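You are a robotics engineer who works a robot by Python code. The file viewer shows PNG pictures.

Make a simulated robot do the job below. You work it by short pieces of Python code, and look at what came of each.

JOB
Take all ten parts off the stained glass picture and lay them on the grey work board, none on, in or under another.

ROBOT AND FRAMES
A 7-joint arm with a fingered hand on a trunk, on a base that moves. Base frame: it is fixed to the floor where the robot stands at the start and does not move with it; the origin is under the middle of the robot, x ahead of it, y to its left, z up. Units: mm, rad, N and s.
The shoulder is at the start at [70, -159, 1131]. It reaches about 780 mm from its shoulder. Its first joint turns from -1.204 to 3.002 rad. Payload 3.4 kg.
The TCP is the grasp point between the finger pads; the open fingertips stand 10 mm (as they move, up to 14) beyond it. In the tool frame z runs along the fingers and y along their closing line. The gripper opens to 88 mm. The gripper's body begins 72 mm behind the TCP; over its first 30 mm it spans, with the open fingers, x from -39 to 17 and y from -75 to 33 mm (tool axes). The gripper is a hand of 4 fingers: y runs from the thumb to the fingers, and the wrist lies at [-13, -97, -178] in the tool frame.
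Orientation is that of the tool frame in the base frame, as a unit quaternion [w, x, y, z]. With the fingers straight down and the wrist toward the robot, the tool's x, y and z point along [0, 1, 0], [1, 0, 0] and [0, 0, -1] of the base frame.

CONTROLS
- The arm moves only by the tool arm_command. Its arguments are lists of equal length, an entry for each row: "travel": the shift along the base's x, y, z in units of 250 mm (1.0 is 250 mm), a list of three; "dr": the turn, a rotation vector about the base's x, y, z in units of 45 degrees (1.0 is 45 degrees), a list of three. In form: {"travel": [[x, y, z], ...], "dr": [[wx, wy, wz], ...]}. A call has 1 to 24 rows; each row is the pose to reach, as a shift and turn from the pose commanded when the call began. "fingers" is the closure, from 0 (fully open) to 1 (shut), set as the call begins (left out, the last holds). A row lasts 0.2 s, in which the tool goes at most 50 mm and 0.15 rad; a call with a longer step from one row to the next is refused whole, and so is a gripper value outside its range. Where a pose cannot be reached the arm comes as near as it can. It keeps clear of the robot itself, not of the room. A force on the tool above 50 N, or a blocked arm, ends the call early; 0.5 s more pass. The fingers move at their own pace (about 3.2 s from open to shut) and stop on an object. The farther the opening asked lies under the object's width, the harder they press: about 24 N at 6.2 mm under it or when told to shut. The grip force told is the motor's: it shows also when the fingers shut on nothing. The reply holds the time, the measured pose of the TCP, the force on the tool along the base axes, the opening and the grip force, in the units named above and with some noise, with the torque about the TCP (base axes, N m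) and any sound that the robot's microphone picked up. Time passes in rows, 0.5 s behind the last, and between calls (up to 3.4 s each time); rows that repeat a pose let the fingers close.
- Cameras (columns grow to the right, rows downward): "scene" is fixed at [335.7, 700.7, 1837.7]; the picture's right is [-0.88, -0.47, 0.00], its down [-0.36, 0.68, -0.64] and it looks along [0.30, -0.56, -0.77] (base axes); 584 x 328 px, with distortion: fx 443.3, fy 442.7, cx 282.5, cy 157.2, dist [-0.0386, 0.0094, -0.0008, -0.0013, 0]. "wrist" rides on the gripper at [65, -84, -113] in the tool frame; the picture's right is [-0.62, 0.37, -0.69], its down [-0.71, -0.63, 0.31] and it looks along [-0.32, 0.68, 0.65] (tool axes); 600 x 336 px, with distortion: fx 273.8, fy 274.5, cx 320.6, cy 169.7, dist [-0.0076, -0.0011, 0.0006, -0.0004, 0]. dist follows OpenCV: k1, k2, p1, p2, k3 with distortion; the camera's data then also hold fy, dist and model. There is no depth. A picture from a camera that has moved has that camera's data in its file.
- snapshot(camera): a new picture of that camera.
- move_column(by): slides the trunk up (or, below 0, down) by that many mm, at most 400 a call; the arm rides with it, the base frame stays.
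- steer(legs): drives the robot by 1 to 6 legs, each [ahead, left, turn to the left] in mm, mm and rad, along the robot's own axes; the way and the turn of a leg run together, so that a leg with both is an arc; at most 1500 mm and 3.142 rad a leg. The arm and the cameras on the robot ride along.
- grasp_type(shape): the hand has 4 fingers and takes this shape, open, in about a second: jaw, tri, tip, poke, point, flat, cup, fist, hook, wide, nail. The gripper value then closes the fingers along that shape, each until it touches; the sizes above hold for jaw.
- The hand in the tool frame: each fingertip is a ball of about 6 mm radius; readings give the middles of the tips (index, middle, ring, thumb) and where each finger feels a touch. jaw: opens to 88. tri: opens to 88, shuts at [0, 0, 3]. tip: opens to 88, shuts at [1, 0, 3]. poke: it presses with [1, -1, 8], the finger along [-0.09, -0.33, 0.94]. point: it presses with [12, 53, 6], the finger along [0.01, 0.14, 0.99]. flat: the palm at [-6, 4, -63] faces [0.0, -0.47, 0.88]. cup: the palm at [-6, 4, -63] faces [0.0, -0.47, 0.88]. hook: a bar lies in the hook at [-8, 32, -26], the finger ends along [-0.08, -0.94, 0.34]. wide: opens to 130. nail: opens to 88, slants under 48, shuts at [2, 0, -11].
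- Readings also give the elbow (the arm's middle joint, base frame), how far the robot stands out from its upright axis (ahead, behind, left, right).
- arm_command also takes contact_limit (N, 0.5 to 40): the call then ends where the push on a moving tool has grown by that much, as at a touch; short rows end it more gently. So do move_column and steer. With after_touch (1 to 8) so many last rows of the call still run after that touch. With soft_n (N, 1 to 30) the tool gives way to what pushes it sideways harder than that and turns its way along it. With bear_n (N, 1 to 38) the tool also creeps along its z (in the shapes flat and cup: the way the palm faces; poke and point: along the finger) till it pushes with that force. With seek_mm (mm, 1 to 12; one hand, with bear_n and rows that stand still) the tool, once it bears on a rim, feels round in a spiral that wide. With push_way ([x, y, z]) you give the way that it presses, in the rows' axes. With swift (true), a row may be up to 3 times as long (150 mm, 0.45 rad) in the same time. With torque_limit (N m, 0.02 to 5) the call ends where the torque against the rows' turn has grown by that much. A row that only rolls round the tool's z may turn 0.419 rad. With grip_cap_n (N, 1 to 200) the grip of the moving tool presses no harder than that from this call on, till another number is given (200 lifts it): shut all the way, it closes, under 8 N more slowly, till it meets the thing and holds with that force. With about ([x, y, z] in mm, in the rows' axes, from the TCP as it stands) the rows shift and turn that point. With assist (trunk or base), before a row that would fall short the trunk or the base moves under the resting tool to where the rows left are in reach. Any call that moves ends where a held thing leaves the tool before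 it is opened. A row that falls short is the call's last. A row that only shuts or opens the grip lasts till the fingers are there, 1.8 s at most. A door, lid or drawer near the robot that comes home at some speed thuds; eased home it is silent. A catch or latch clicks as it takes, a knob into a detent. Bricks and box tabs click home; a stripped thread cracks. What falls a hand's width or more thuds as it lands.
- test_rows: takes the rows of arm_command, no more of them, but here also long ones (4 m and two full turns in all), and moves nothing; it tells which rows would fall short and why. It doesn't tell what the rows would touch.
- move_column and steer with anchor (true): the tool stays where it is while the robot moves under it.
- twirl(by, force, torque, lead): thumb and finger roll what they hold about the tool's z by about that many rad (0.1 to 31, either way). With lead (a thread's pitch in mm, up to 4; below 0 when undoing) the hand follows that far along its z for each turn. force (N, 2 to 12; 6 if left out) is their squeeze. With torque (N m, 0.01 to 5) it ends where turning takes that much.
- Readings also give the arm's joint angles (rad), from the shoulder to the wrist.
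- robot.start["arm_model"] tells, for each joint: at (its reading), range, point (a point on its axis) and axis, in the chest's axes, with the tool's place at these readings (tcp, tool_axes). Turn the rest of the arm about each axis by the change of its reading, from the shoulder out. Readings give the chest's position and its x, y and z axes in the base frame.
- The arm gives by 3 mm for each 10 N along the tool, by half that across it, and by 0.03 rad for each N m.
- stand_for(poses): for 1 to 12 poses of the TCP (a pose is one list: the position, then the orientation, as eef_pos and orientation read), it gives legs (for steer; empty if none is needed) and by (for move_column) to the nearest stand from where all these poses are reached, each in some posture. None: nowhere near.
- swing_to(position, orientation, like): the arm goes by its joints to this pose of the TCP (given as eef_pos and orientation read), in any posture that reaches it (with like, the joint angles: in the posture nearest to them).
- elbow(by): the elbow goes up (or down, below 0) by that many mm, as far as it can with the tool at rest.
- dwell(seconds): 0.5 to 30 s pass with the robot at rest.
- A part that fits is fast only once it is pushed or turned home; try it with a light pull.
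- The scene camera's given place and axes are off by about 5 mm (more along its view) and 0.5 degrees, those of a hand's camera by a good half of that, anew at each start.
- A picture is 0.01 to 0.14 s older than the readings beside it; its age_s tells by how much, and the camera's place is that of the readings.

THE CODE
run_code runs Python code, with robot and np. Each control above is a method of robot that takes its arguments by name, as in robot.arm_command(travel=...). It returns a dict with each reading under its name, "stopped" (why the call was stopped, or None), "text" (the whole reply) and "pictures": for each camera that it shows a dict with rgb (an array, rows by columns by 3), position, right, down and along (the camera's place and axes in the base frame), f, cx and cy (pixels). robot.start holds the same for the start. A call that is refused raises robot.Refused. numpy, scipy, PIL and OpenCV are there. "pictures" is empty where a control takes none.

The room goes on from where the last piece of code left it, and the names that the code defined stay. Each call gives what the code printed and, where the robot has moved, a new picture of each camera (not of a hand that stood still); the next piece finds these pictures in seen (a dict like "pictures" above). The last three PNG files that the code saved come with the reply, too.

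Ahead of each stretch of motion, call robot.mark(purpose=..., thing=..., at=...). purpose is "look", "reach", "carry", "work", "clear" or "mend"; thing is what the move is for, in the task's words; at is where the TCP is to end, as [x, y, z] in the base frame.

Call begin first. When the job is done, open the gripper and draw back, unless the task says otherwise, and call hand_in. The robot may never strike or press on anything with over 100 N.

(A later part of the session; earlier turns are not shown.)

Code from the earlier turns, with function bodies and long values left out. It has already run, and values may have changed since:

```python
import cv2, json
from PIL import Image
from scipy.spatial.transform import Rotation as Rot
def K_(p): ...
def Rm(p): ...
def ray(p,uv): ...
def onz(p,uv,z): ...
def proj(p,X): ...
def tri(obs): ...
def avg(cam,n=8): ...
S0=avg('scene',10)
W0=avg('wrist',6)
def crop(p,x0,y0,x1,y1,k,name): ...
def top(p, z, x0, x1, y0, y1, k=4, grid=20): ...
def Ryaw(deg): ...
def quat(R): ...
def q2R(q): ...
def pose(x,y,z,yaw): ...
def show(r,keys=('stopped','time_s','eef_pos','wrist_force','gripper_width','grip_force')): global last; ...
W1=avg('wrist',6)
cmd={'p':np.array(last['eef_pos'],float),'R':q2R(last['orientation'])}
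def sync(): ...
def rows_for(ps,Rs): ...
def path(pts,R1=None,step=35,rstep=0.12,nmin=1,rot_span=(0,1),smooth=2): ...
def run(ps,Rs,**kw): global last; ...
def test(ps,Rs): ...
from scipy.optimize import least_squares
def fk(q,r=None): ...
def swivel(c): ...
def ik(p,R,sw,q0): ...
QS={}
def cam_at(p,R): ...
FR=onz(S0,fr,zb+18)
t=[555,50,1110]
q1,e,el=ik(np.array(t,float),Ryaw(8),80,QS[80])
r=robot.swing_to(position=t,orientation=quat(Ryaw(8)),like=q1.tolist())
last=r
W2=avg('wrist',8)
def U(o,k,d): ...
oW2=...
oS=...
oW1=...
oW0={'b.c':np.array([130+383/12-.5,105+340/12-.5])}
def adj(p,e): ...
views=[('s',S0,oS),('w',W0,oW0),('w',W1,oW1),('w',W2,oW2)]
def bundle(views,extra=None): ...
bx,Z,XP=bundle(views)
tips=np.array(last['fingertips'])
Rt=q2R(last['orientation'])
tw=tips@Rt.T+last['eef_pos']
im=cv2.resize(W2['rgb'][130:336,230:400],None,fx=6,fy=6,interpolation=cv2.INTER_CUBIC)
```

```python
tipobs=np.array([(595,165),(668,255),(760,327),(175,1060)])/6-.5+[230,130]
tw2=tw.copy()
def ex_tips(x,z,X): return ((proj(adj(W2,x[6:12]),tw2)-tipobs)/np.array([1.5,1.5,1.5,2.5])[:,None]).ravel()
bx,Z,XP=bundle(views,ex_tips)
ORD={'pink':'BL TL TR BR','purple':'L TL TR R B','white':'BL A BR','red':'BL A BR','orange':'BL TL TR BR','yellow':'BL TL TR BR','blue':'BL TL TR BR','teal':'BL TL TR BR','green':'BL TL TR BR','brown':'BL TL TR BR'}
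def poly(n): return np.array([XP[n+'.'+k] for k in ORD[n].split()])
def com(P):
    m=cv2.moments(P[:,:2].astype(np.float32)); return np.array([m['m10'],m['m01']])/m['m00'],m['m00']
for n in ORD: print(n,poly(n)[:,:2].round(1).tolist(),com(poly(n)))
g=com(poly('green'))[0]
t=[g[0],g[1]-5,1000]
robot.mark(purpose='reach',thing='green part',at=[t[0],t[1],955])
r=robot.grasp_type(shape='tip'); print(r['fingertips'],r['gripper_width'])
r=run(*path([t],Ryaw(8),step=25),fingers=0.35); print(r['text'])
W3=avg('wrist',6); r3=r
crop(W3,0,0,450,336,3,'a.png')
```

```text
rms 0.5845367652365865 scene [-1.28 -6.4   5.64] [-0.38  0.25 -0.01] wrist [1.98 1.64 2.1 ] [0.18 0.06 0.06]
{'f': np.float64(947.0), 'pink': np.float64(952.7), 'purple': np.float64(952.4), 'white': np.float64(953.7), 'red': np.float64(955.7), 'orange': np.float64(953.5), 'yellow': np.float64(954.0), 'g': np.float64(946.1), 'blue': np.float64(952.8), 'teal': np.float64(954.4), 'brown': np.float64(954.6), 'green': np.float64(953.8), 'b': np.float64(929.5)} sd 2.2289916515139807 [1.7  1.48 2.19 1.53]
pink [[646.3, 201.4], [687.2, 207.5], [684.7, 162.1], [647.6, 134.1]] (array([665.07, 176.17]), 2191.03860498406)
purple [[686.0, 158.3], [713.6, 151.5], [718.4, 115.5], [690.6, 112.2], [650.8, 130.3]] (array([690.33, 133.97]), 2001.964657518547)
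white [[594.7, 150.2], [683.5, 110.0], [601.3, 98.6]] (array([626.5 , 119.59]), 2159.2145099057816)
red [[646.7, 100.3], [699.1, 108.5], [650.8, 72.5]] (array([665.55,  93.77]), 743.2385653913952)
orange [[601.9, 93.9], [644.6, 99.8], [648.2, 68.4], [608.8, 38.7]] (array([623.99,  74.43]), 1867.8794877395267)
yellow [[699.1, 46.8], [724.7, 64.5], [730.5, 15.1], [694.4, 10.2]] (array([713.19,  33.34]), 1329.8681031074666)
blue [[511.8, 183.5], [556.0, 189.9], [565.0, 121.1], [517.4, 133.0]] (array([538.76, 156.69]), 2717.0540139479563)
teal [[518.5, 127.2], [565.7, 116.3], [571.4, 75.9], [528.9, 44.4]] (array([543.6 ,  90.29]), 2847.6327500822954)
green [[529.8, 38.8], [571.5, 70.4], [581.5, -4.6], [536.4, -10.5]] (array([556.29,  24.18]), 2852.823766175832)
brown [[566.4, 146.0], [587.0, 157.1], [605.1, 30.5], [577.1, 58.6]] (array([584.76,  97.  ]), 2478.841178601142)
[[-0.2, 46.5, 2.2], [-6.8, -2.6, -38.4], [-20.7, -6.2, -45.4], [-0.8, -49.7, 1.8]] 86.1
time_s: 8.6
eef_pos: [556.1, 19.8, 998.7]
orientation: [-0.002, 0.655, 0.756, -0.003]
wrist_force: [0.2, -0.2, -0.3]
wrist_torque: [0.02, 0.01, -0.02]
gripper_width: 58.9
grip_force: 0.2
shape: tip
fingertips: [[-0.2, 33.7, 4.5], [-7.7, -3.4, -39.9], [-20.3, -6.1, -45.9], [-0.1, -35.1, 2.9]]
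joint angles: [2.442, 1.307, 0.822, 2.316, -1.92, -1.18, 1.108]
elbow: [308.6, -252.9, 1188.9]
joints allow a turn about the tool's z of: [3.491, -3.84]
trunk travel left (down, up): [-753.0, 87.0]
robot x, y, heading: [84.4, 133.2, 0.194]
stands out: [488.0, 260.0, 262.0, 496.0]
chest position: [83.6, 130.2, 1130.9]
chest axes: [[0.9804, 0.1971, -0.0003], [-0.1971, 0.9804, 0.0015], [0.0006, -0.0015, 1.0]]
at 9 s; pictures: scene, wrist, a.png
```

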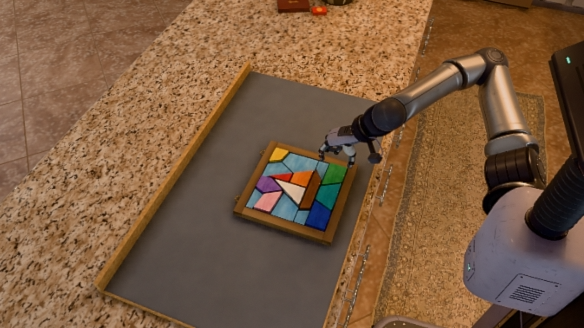

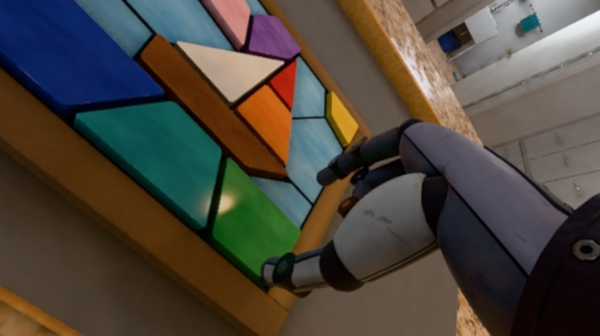

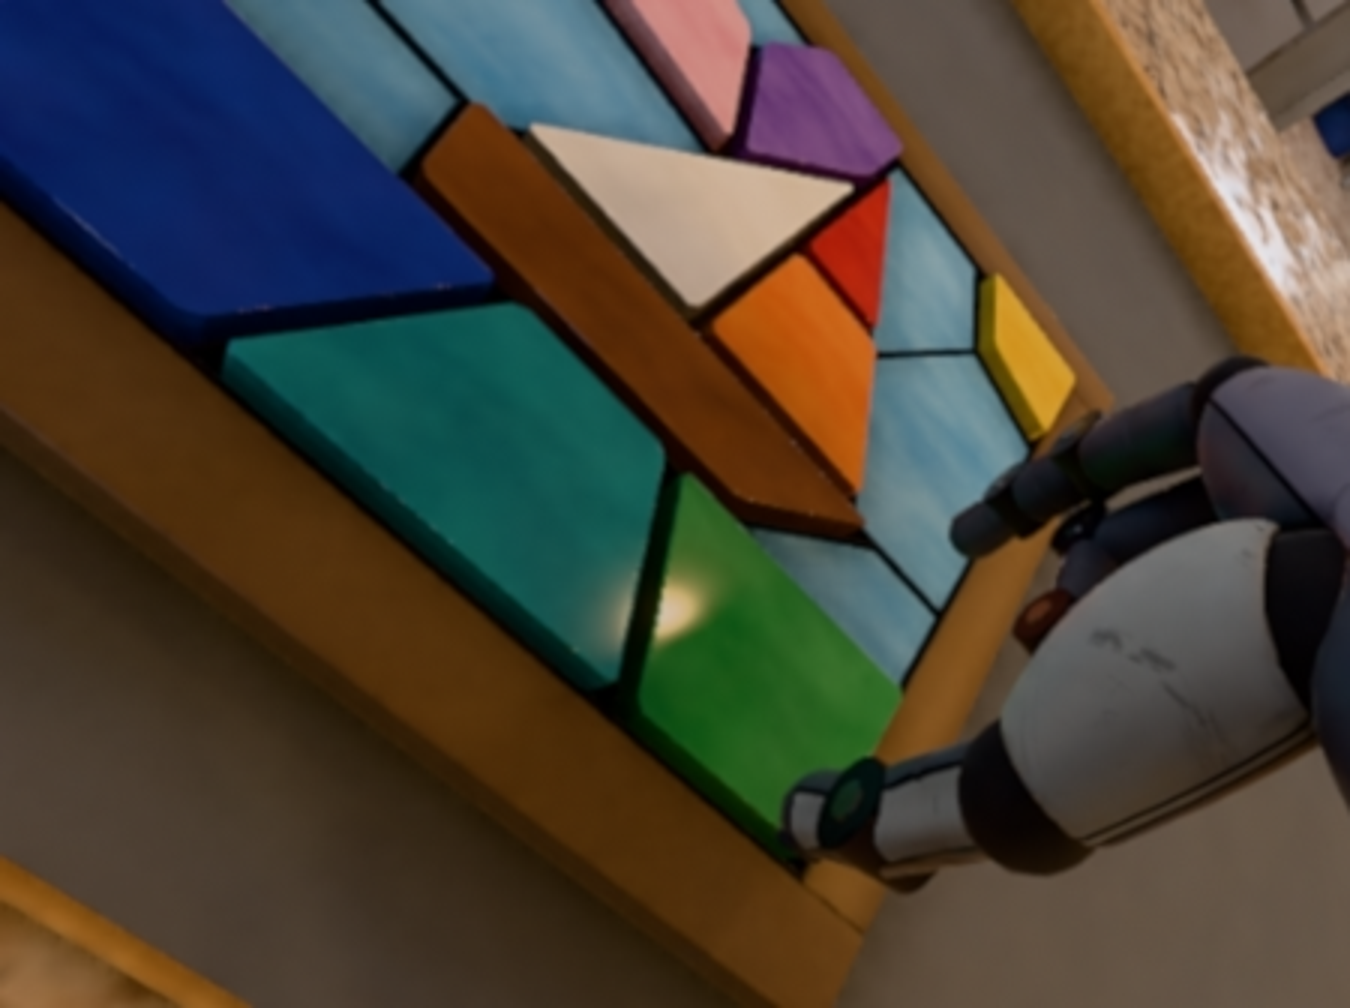

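```python
oW3=U([0,0],3,{'blue.TR':(497,278),'blue.BR':(200,317),'teal.BL':(222,342),'teal.TL':(520,303),'teal.TR':(667,448),'teal.BR':(612,688),'green.TL':(683,468),'green.TR':(905,697),'green.BL':(635,702),'brown.TL':(473,100),'brown.BL':(418,165),'brown.BR':(738,492),'brown.TR':(870,523),'white.BL':(525,122),'white.A':(862,186),'white.BR':(697,310),'orange.BL':(711,321),'orange.TL':(801,253),'orange.TR':(877,340),'orange.BR':(860,497),'red.BL':(808,243),'red.A':(891,175),'red.BR':(876,325),'purple.L':(764,43),'purple.TL':(828,47),'purple.TR':(904,148),'purple.R':(868,170),'purple.B':(743,140),'yellow.TL':(997,272),'yellow.TR':(1076,377),'yellow.BR':(1044,432),'yellow.BL':(993,340),'g.J1':(977,351),'g.J2':(938,613),'f.sBR':(868,932),'pink.TR':(752,30),'pink.BR':(728,138)})
views.append(('w',W3,oW3))
bx,Z,XP=bundle(views,ex_tips)
for n in ORD: print(n,poly(n)[:,:2].round(1).tolist(),com(poly(n)))
def WC(p): return adj(p,bx[6:12])
def SC(p): return adj(p,bx[:6]+bx[12:18])
Image.fromarray(top(WC(W3),954,500,740,-30,220,4)).save('a.png')
Image.fromarray(top(WC(W2),954,500,740,-30,220,4)).save('b.png')
```

```text
rms 0.7847430942692264 scene [-1.02 -6.25  9.44] [-0.45  0.29 -0.14] wrist [1.82 2.22 2.17] [-0.01 -0.01 -0.14]
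{'f': np.float64(949.3), 'pink': np.float64(954.6), 'purple': np.float64(955.6), 'white': np.float64(955.4), 'red': np.float64(957.2), 'orange': np.float64(955.6), 'yellow': np.float64(955.6), 'g': np.float64(948.1), 'blue': np.float64(954.2), 'teal': np.float64(954.1), 'brown': np.float64(955.5), 'green': np.float64(955.7), 'b': np.float64(929.9)} sd 1.9317370221844545 [1.52 1.27 2.06 1.49]
pink [[647.2, 200.9], [688.2, 206.9], [685.3, 161.7], [648.4, 134.1]] (array([665.93, 175.84]), 2166.1553289154544)
purple [[685.5, 157.2], [713.1, 151.6], [718.1, 114.8], [692.1, 112.1], [651.5, 131.5]] (array([690.62, 133.83]), 1938.744287978392)
white [[595.6, 149.6], [685.2, 109.2], [602.5, 98.3]] (array([627.79, 119.03]), 2160.344865258783)
red [[647.8, 100.3], [700.2, 108.0], [651.8, 72.2]] (array([666.58,  93.49]), 751.4275353006087)
orange [[603.4, 94.2], [645.1, 99.4], [649.4, 68.5], [609.3, 38.7]] (array([624.93,  74.28]), 1857.329481780529)
yellow [[699.7, 46.8], [725.4, 64.0], [731.3, 15.6], [695.2, 10.9]] (array([713.89,  33.5 ]), 1312.381341004162)
blue [[513.3, 183.0], [557.3, 189.4], [566.4, 121.2], [519.9, 131.9]] (array([540.29, 156.3 ]), 2683.281266560778)
teal [[520.2, 127.1], [567.3, 115.6], [573.2, 75.6], [530.5, 44.3]] (array([545.2 ,  89.94]), 2835.799237646046)
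green [[531.2, 39.5], [572.3, 70.2], [581.9, -4.7], [537.5, -9.9]] (array([557.18,  24.41]), 2802.7031195681484)
brown [[567.7, 145.9], [588.1, 156.4], [606.3, 31.5], [579.2, 58.7]] (array([586.1 ,  97.34]), 2393.1274588358356)
at 9 s; pictures: a.png, b.png
```

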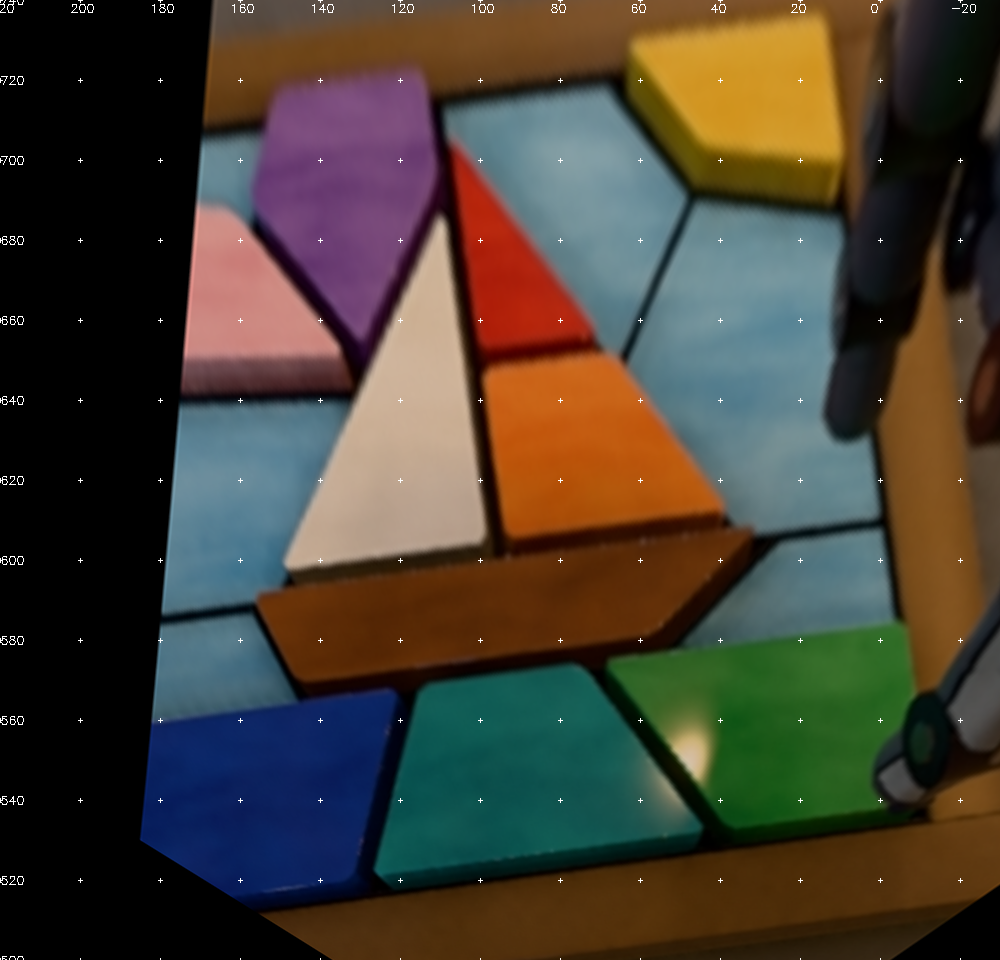

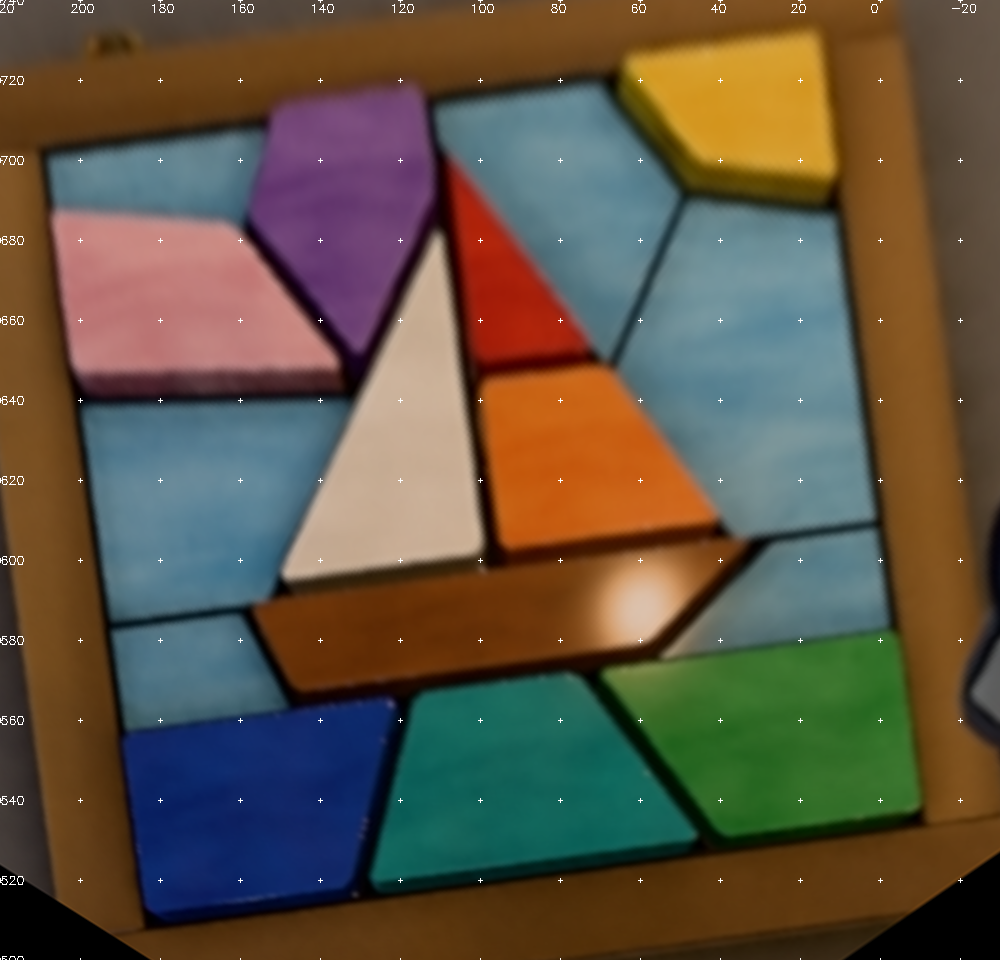

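```python
def Rg(yaw,tilt=-1.5): return Ryaw(yaw)@Rot.from_euler('x',tilt,degrees=True).as_matrix()
def tipsW(r=None):
    r=r or last
    return (np.array(r['fingertips'])@q2R(r['orientation']).T+r['eef_pos'])[[0,3]]
SKIP=('joint angles','elbow','trunk','robot x','stands out','chest','joints allow','shape','orientation')
def rep(r):
    print(' | '.join(l for l in r['text'].split('\n') if not l.startswith(SKIP)),'| tipsW',tipsW(r).round(1).tolist())
R=Rg(7.7)
ps=[[557.5,20,z] for z in (985,972,966)]
r=run(ps,[R]*3); rep(r)
ps=[[558,20,z] for z in (963,961,959,957.5,956,954.5,953)]
r=run(ps,[R]*len(ps),contact_limit=2.5); rep(r)
W4=avg('wrist',4); crop(W4,200,120,420,336,5,'a.png')
```

```text
time_s: 9.7 | eef_pos: [556.9, 19.7, 966.7] | wrist_force: [0.5, -0.8, 0.3] | wrist_torque: [-0.02, -0.03, 0.02] | gripper_width: 58.9 | grip_force: 0.1 | fingertips: [[-0.2, 33.7, 4.5], [-7.7, -3.4, -39.9], [-20.3, -6.1, -45.9], [-0.1, -35.1, 2.9]] | tipsW [[590.4, 24.1, 962.9], [522.2, 14.8, 963.0]]
time_s: 11.3 | eef_pos: [557.8, 21.2, 961.5] | wrist_force: [0.3, -0.1, 0.2] | wrist_torque: [-0.03, 0.03, 0.03] | gripper_width: 60.4 | grip_force: 0.1 | fingertips: [[-0.2, 33.7, 4.5], [-7.7, -3.4, -39.9], [-20.3, -6.1, -45.9], [0.3, -36.1, 3.5]] | stopped in row 5: the force on the tool changed by as much as was asked; the commanded pose now lies on the row's line, as far along as the tool got | tipsW [[591.3, 25.5, 957.7], [522.1, 16.7, 957.2]]
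at 11 s; pictures: scene, wrist, a.png
```

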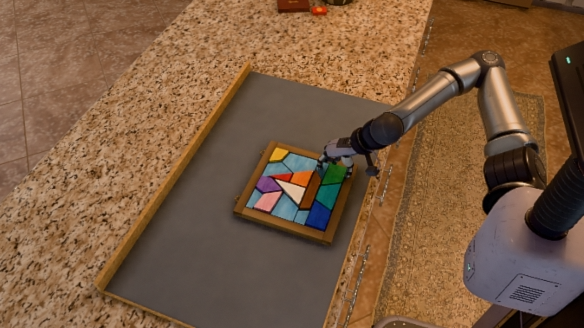

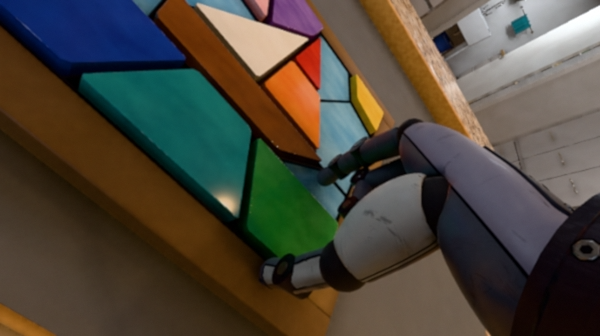

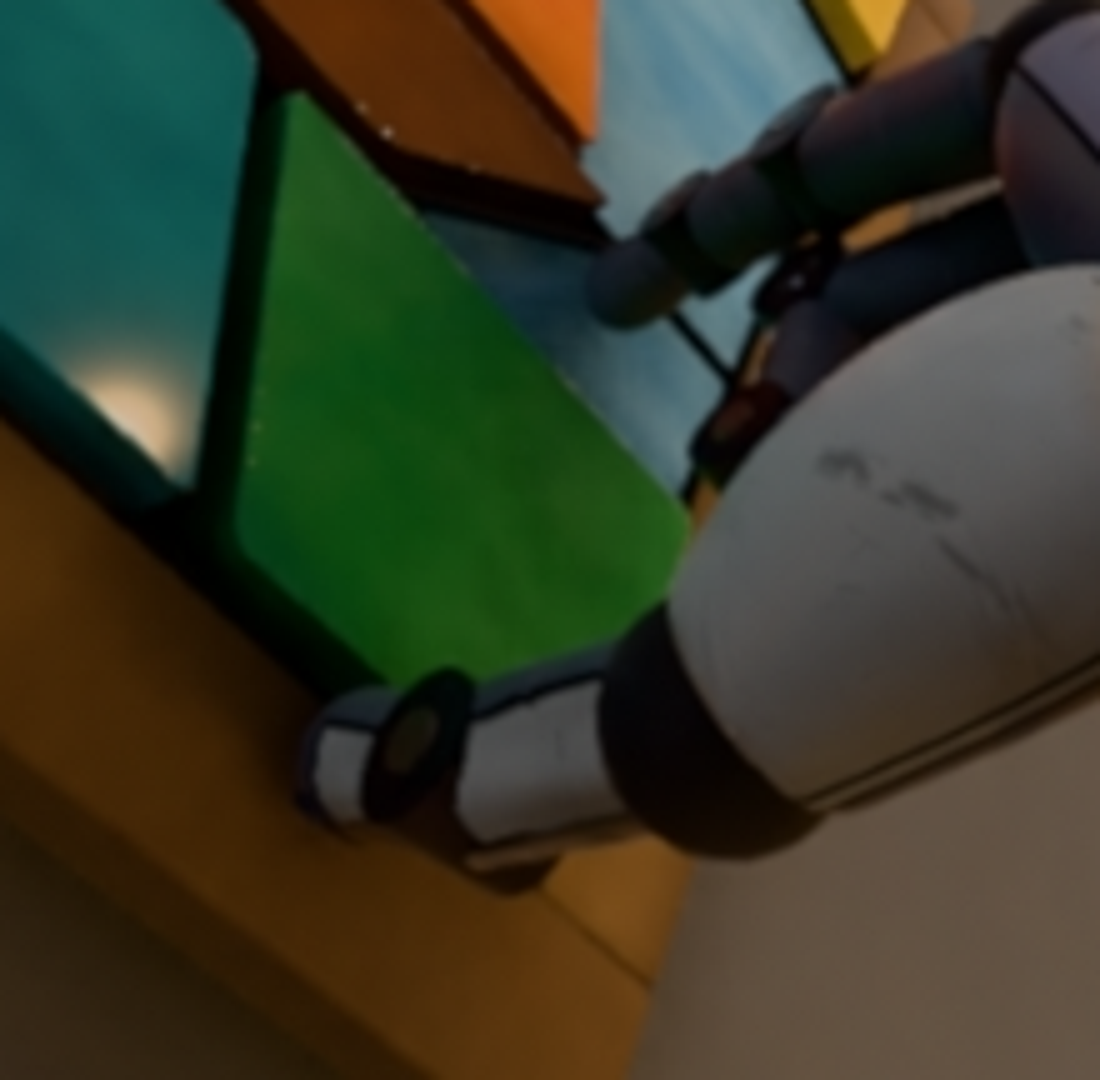

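```python
cmd['R']=R; cmd['p']=np.array([558,20,961.5])
def still(n,**kw):
    return run([cmd['p'].copy()]*n,[cmd['R']]*n,**kw)
r=still(8,fingers=1.0,grip_cap_n=8,bear_n=3); rep(r)
W5=avg('wrist',4); crop(W5,200,120,420,336,5,'a.png')
```

```text
time_s: 14.4 | eef_pos: [558.4, 19.1, 960.5] | wrist_force: [0.6, -0.1, 4.2] | mean force: [0.62, -0.02, 3.05] | wrist_torque: [0.0, 0.05, 0.0] | gripper_width: 39.9 | grip_force: 5.0 | fingertips: [[0.1, 21.0, 3.5], [-6.9, -2.9, -47.0], [-21.2, -5.4, -52.9], [-0.4, -31.5, 2.5]] | touch: [[0.6, 18.2, 5.7], -, -, [2.0, -30.1, 4.9]] | tipsW [[579.3, 22.0, 957.5], [527.3, 14.5, 957.3]]
at 14 s; pictures: scene, wrist, a.png
```

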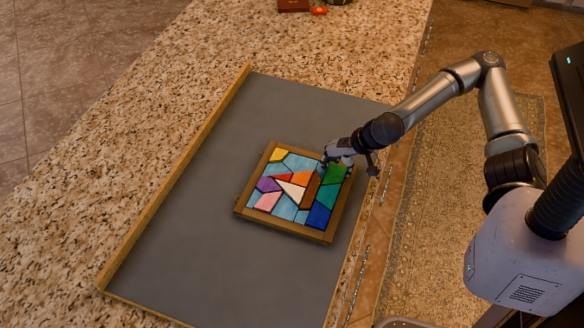

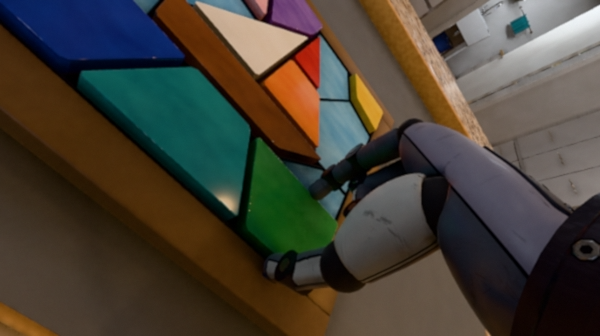

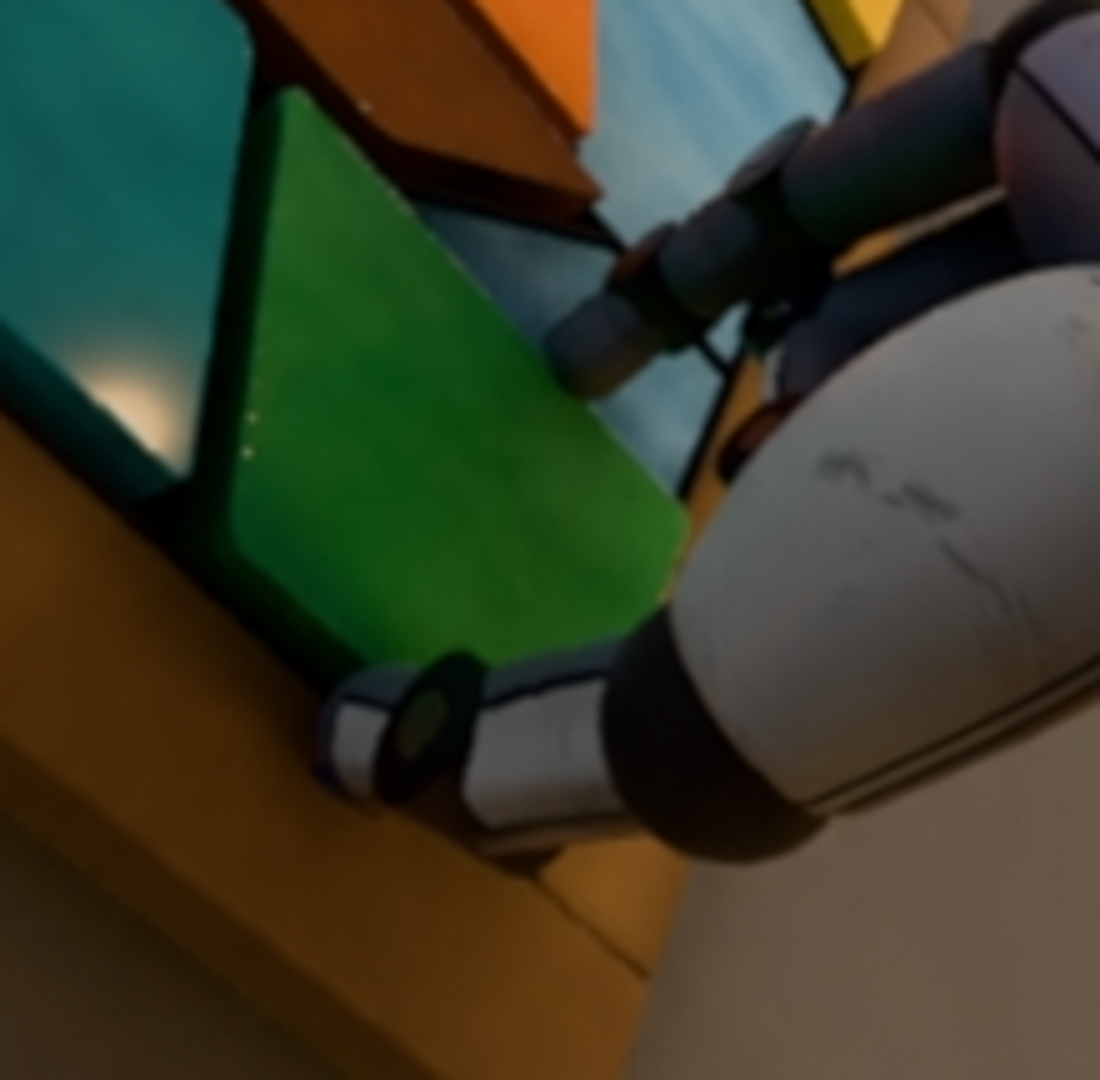

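```python
def overlay(p,r,box,k,name,polys=(),cam=None,rad=5,gain=1.6):
    x0,y0,x1,y1=box; c=(cam or WC)(p)
    im=cv2.resize(p['rgb'][y0:y1,x0:x1],None,fx=k,fy=k,interpolation=cv2.INTER_CUBIC)
    im=(255*(im/255.)**(1/gain)).astype(np.uint8)
    T=lambda X:((proj(c,X)+.5-[x0,y0])*k).astype(np.int32)
    if r is not None:
      for X in tipsW(r):
        d=X-c['position'];d/=np.linalg.norm(d);a=np.cross(d,[0,0,1]);a/=np.linalg.norm(a);b=np.cross(d,a)
        cv2.polylines(im,[T([X+rad*(a*np.cos(t)+b*np.sin(t)) for t in np.linspace(0,6.3,30)])],True,(255,255,0),1)
        cv2.polylines(im,[T([X,X-[0,0,6]])],False,(255,0,0),1)
    for P_ in polys: cv2.polylines(im,[T(poly(P_) if isinstance(P_,str) else P_)],True,(255,255,255),1)
    Image.fromarray(im).save(name)
overlay(W5,last,(230,130,370,310),7,'a.png',['green','brown','teal'])
S1=avg('scene',8)
overlay(S1,last,(300,130,380,200),14,'b.png',['green'],cam=SC,gain=1.2)
```

```text
at 14 s; pictures: a.png, b.png
```

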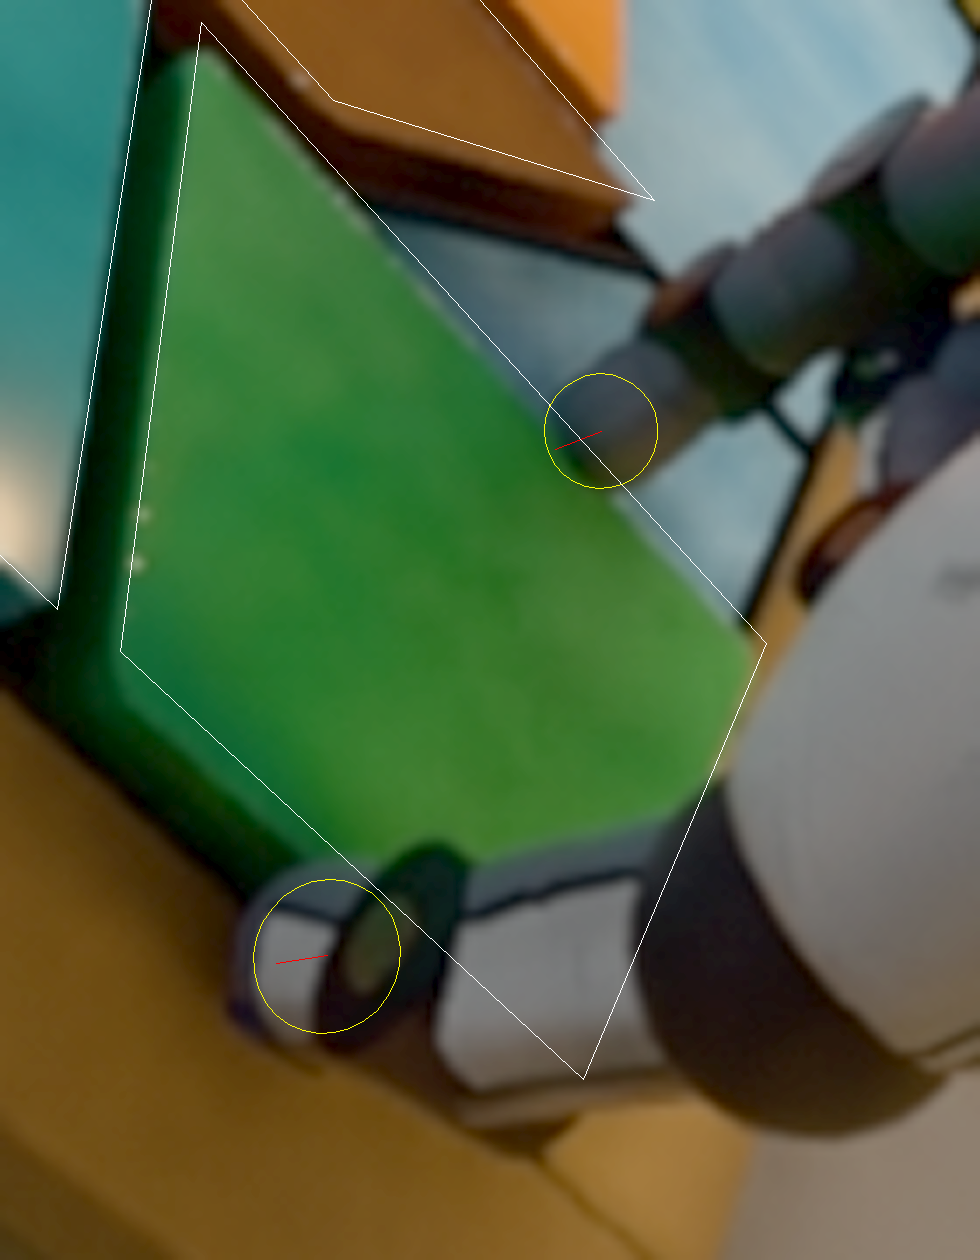

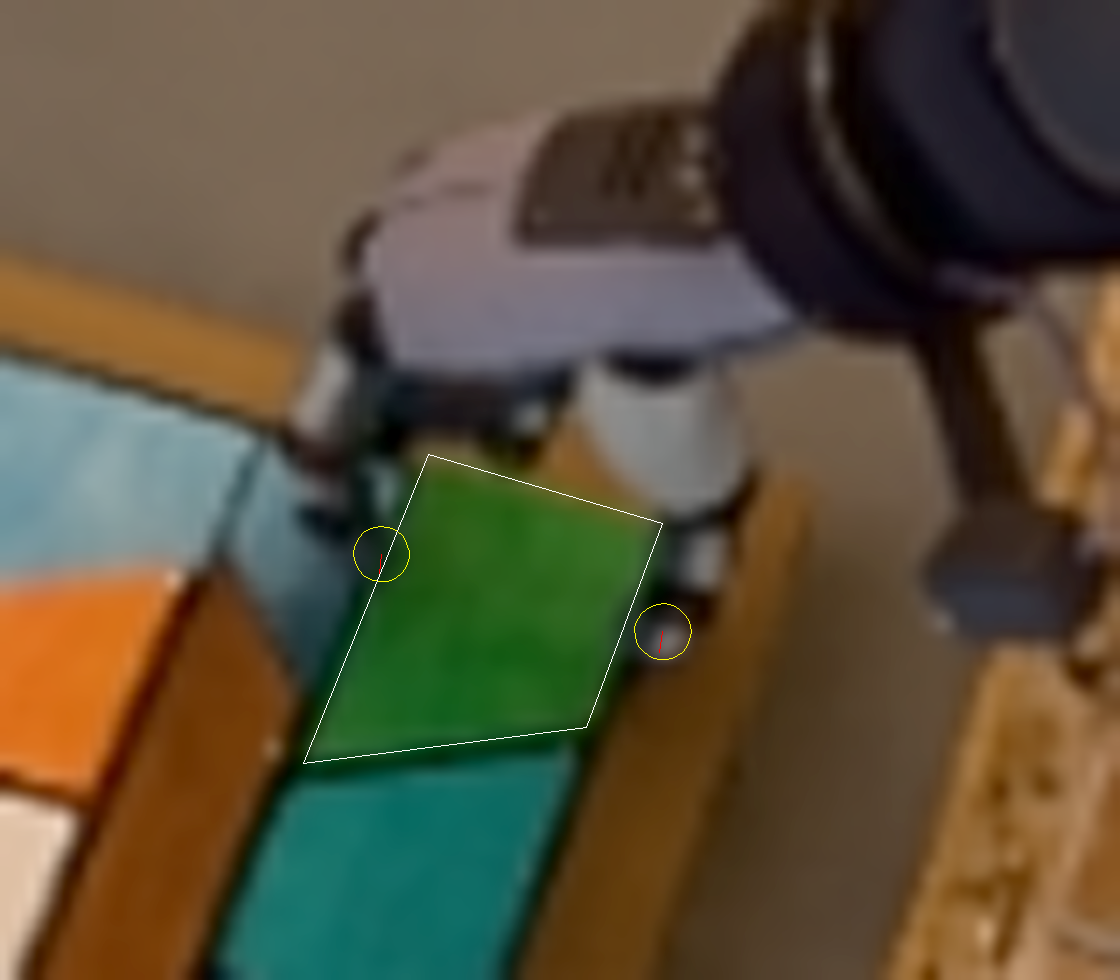

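```python
oW4=U([200,120],5,{'green.TL':(298,85),'green.BL':(232,535),'green.TR':(697,517),'teal.TR':(258,45),'teal.BR':(195,497),'brown.BR':(392,148),'brown.TR':(612,208),'orange.BR':(597,150),'g.J2':(728,385),'f.sBR':(652,990),'yellow.BR':(872,72)})
views.append(('w',W4,oW4))
def ex2(x,z,X):
    zm=np.mean([z[n] for n in ORD])
    return np.r_[ex_tips(x,z,X)*0.5,[(z[n]-zm)/0.2 for n in ORD]]
bx,Z,XP=bundle(views,ex2)
print(bx[12:12+6*len(views)].reshape(-1,6)*[1,1,1,57,57,57])
for n in ORD: print(n,poly(n)[:,:2].round(1).tolist(),com(poly(n)))
overlay(W5,last,(0,0,400,336),3,'a.png',list(ORD))
```

```text
rms 0.8858054974929096 scene [-0.23 -7.43  5.5 ] [-0.35  0.33 -0.08] wrist [1.19 1.54 0.8 ] [ 0.09 -0.11 -0.07]
{'f': np.float64(948.0), 'pink': np.float64(954.4), 'purple': np.float64(954.5), 'white': np.float64(954.5), 'red': np.float64(954.6), 'orange': np.float64(954.5), 'yellow': np.float64(954.4), 'g': np.float64(947.1), 'blue': np.float64(954.4), 'teal': np.float64(954.4), 'brown': np.float64(954.4), 'green': np.float64(954.6), 'b': np.float64(929.9)} sd 2.300271865295299 [2.12 1.57 2.59 1.86]
[[-0.   -0.09  0.02 -0.02  0.02 -0.01]
 [-0.    0.   -0.    0.    0.    0.  ]
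 [ 0.16  0.17  0.27  0.09 -0.06  0.02]
 [ 0.35 -0.2   0.48  0.   -0.02  0.  ]
 [-0.89  0.45  0.01  0.09  0.21 -0.1 ]
 [ 0.14 -0.43 -0.94 -0.25 -0.09  0.06]]
pink [[646.6, 201.5], [687.6, 207.6], [684.4, 162.0], [647.6, 134.5]] (array([665.22, 176.39]), 2175.0792140397243)
purple [[685.6, 157.8], [713.2, 152.2], [718.2, 115.2], [692.2, 112.5], [651.4, 132.1]] (array([690.68, 134.37]), 1953.8986011769157)
white [[595.1, 150.4], [685.1, 109.6], [602.1, 98.8]] (array([627.43, 119.6 ]), 2175.6012304637115)
red [[648.9, 100.8], [701.9, 108.6], [653.0, 72.4]] (array([667.91,  93.95]), 768.3422784332652)
orange [[603.1, 94.7], [645.0, 99.8], [649.3, 68.8], [609.3, 39.1]] (array([624.78,  74.72]), 1867.8932229032507)
yellow [[699.9, 46.9], [725.7, 64.1], [731.6, 15.5], [694.8, 10.6]] (array([714.01,  33.41]), 1335.1413250965707)
blue [[512.3, 183.6], [556.4, 190.0], [565.3, 121.7], [518.9, 132.4]] (array([539.28, 156.88]), 2686.3146341037937)
teal [[519.1, 127.6], [566.1, 116.0], [571.7, 76.2], [529.6, 45.0]] (array([544.06,  90.56]), 2807.9010737105273)
green [[530.4, 39.9], [572.0, 70.5], [581.9, -4.4], [536.8, -10.0]] (array([556.75,  24.57]), 2851.506843313662)
brown [[567.2, 146.7], [587.7, 157.3], [606.0, 31.8], [578.6, 58.4]] (array([585.68,  97.64]), 2442.2316421020078)
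at 14 s; pictures: a.png
```

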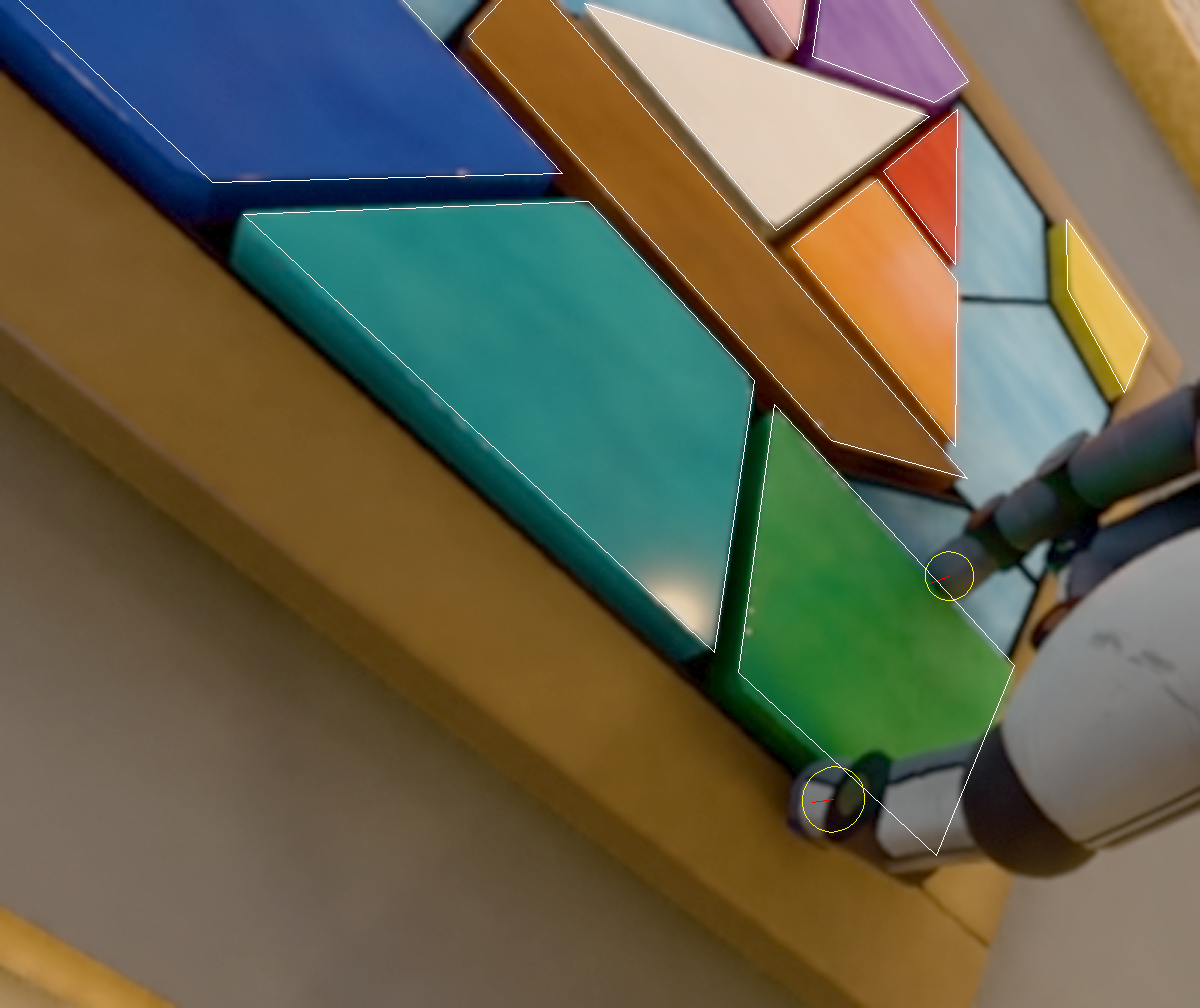

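```python
robot.mark(purpose='mend',thing='green part',at=[556.5,20,958.5])
ps=[[558,19.5,962],[557.5,20,962],[557,20,961.7],[556.5,20,961],[556.5,20,960],[556.5,20,959],[556.5,20,958.7],[556.5,20,958.7],[556.5,20,958.7]]
Rs=[Rg(7.7,t) for t in(-1.5,-1,0,1,2,3,3.5,3.5,3.5)]
r=run(ps,Rs,fingers=0.38); rep(r)
W6=avg('wrist',4); overlay(W6,last,(230,130,370,310),7,'a.png',['green'])
```

```text
time_s: 16.3 | eef_pos: [555.4, 21.2, 959.3] | wrist_force: [1.0, 0.1, 3.6] | mean force: [0.32, 0.26, 3.5] | wrist_torque: [0.06, -0.12, 0.02] | gripper_width: 57.5 | grip_force: 0.1 | fingertips: [[0.6, 32.9, 4.4], [-7.3, -2.6, -39.8], [-20.9, -5.6, -47.2], [0.4, -33.6, 2.5]] | touch: [[2.4, 36.5, 10.0], -, -, -] | tipsW [[587.6, 26.2, 953.0], [522.0, 17.0, 958.8]]
at 16 s; pictures: scene, wrist, a.png
```

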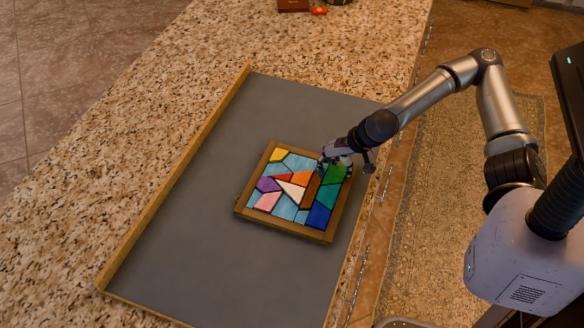

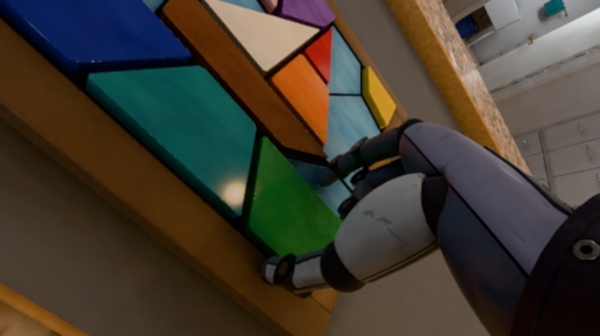

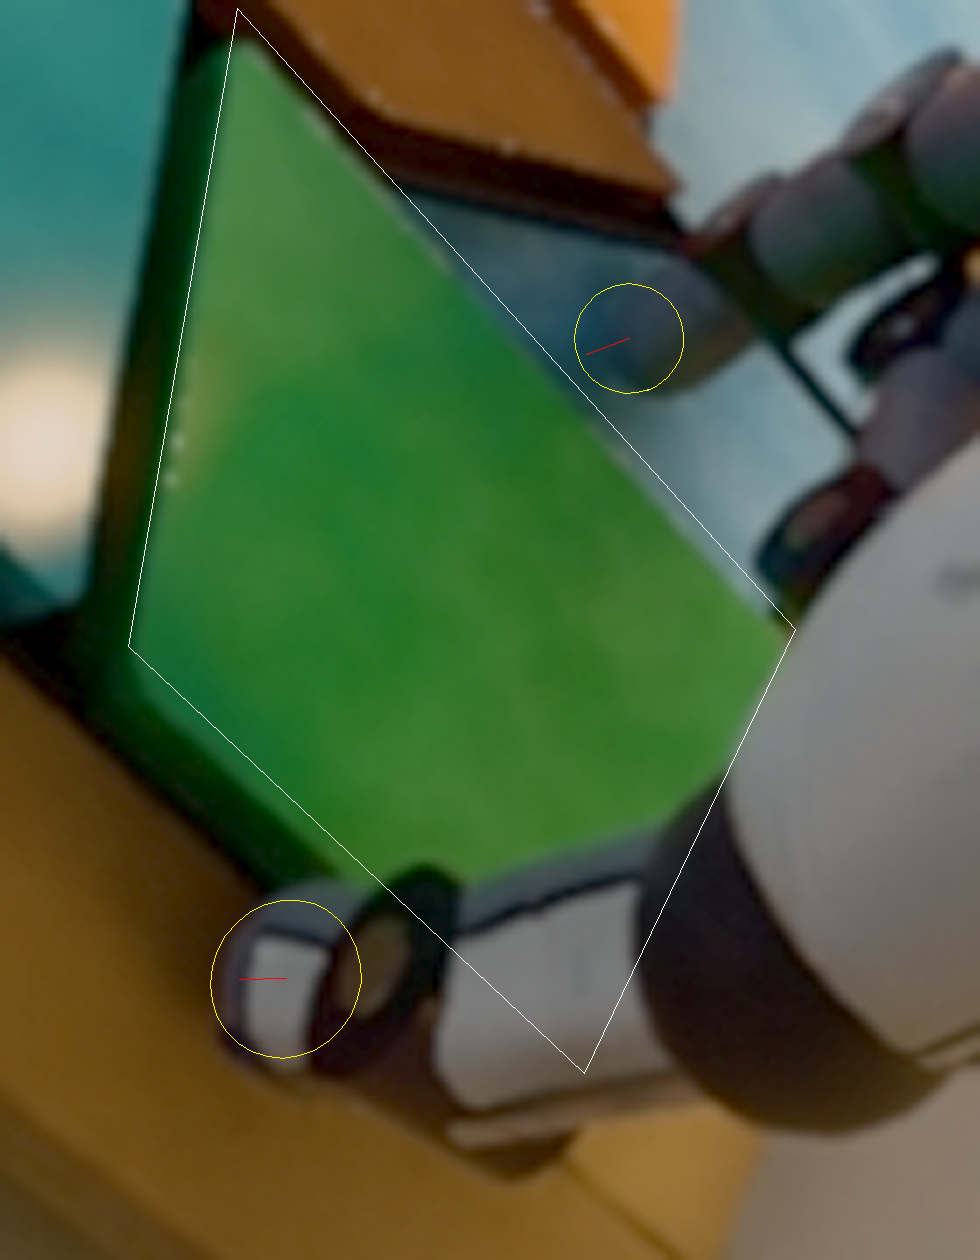

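```python
robot.mark(purpose='reach',thing='green part',at=[556.5,20,958.5])
r=still(7,fingers=1.0,grip_cap_n=8,bear_n=2.5); rep(r)
W7=avg('wrist',4); overlay(W7,last,(230,130,370,310),7,'a.png',['green'])
```

```text
time_s: 20.0 | eef_pos: [556.3, 20.8, 961.4] | wrist_force: [3.4, 0.4, 6.3] | mean force: [2.19, 0.15, 3.44] | wrist_torque: [-0.04, 0.13, 0.0] | gripper_width: 35.9 | grip_force: 8.0 | fingertips: [[0.5, 21.0, 2.7], [-7.5, -1.6, -47.6], [-21.0, -3.7, -54.1], [0.6, -28.3, 1.8]] | touch: [[-0.2, 18.4, 4.4], -, -, [-0.3, -27.5, 6.7]] | tipsW [[576.8, 24.1, 957.4], [528.1, 17.6, 961.4]]
at 20 s; pictures: scene, wrist, a.png
```

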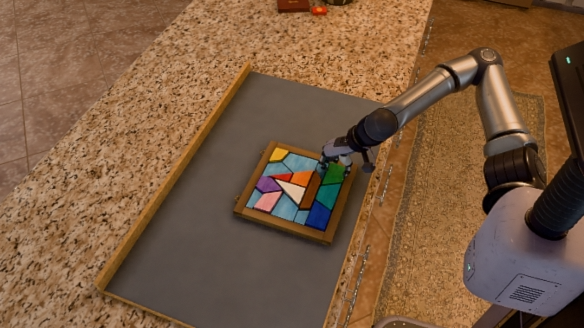

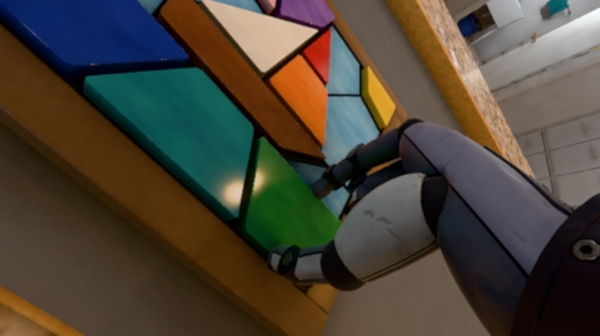

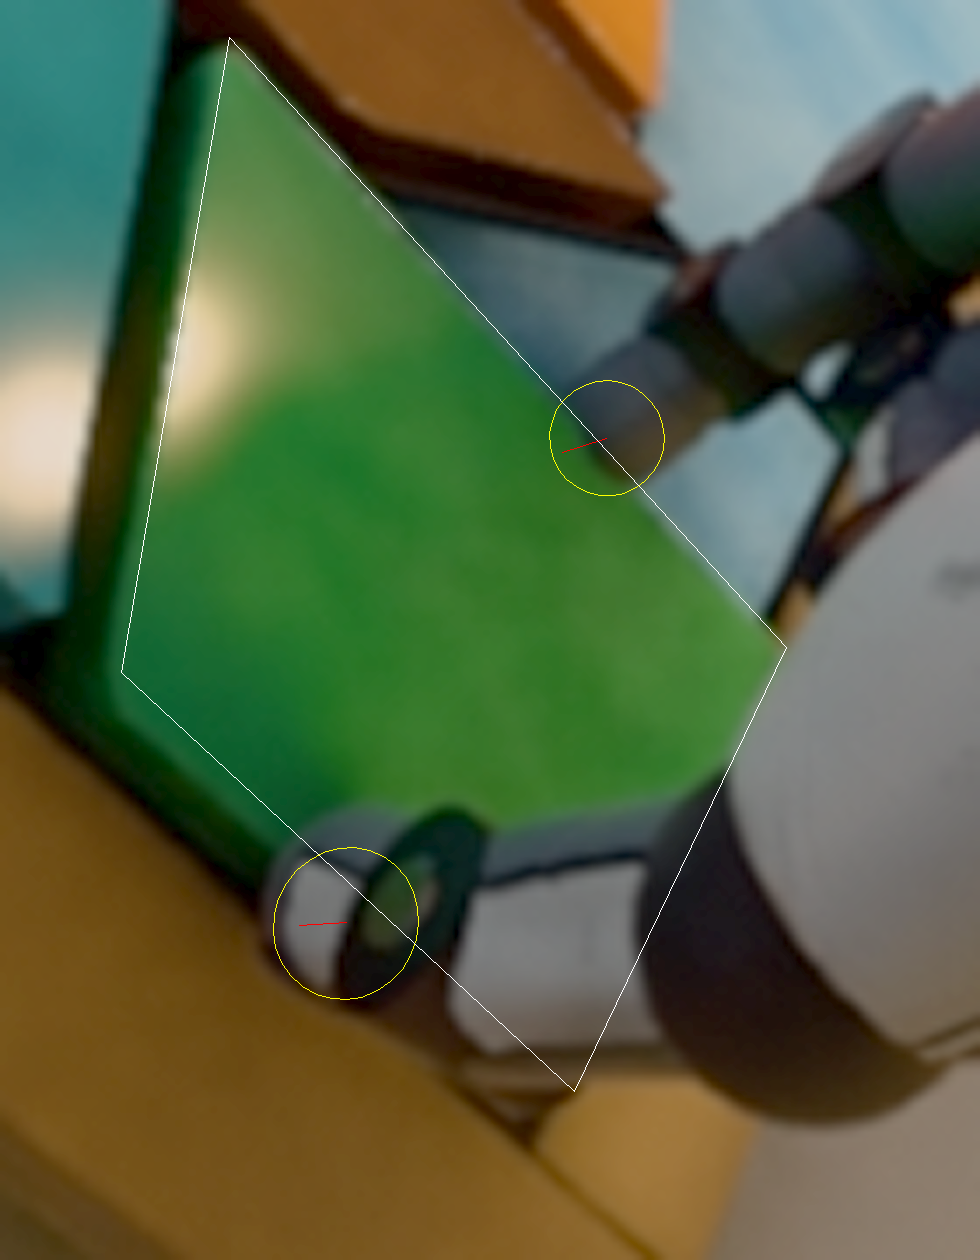

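```python
robot.mark(purpose='carry',thing='green part',at=[560,-200,945])
p=cmd['p'].copy()
ps=[p+[1,0,z] for z in (2,5,9,14,18)]
r=run(ps,[cmd['R']]*len(ps)); rep(r)
W8=avg('wrist',4); overlay(W8,last,(200,100,370,310),6,'a.png',['green'])
S1=avg('scene',6); overlay(S1,None,(300,130,380,200),14,'b.png',[],cam=SC,gain=1.3)
```

```text
time_s: 22.0 | eef_pos: [559.0, 21.3, 980.0] | wrist_force: [3.4, 1.2, 1.9] | wrist_torque: [0.0, -0.03, -0.01] | gripper_width: 19.0 | grip_force: 5.0 | fingertips: [[0.6, 10.2, 2.8], [-6.4, -3.3, -46.0], [-20.9, -4.7, -52.2], [1.0, -14.8, 1.0]] | touch: [[1.0, 6.9, 4.8], -, -, -] | stopped in row 5: the held thing left the tool; the commanded pose is now the measured one | tipsW [[568.9, 23.2, 976.6], [544.2, 20.3, 979.8]]
at 25 s; pictures: scene, wrist, a.png, b.png
```

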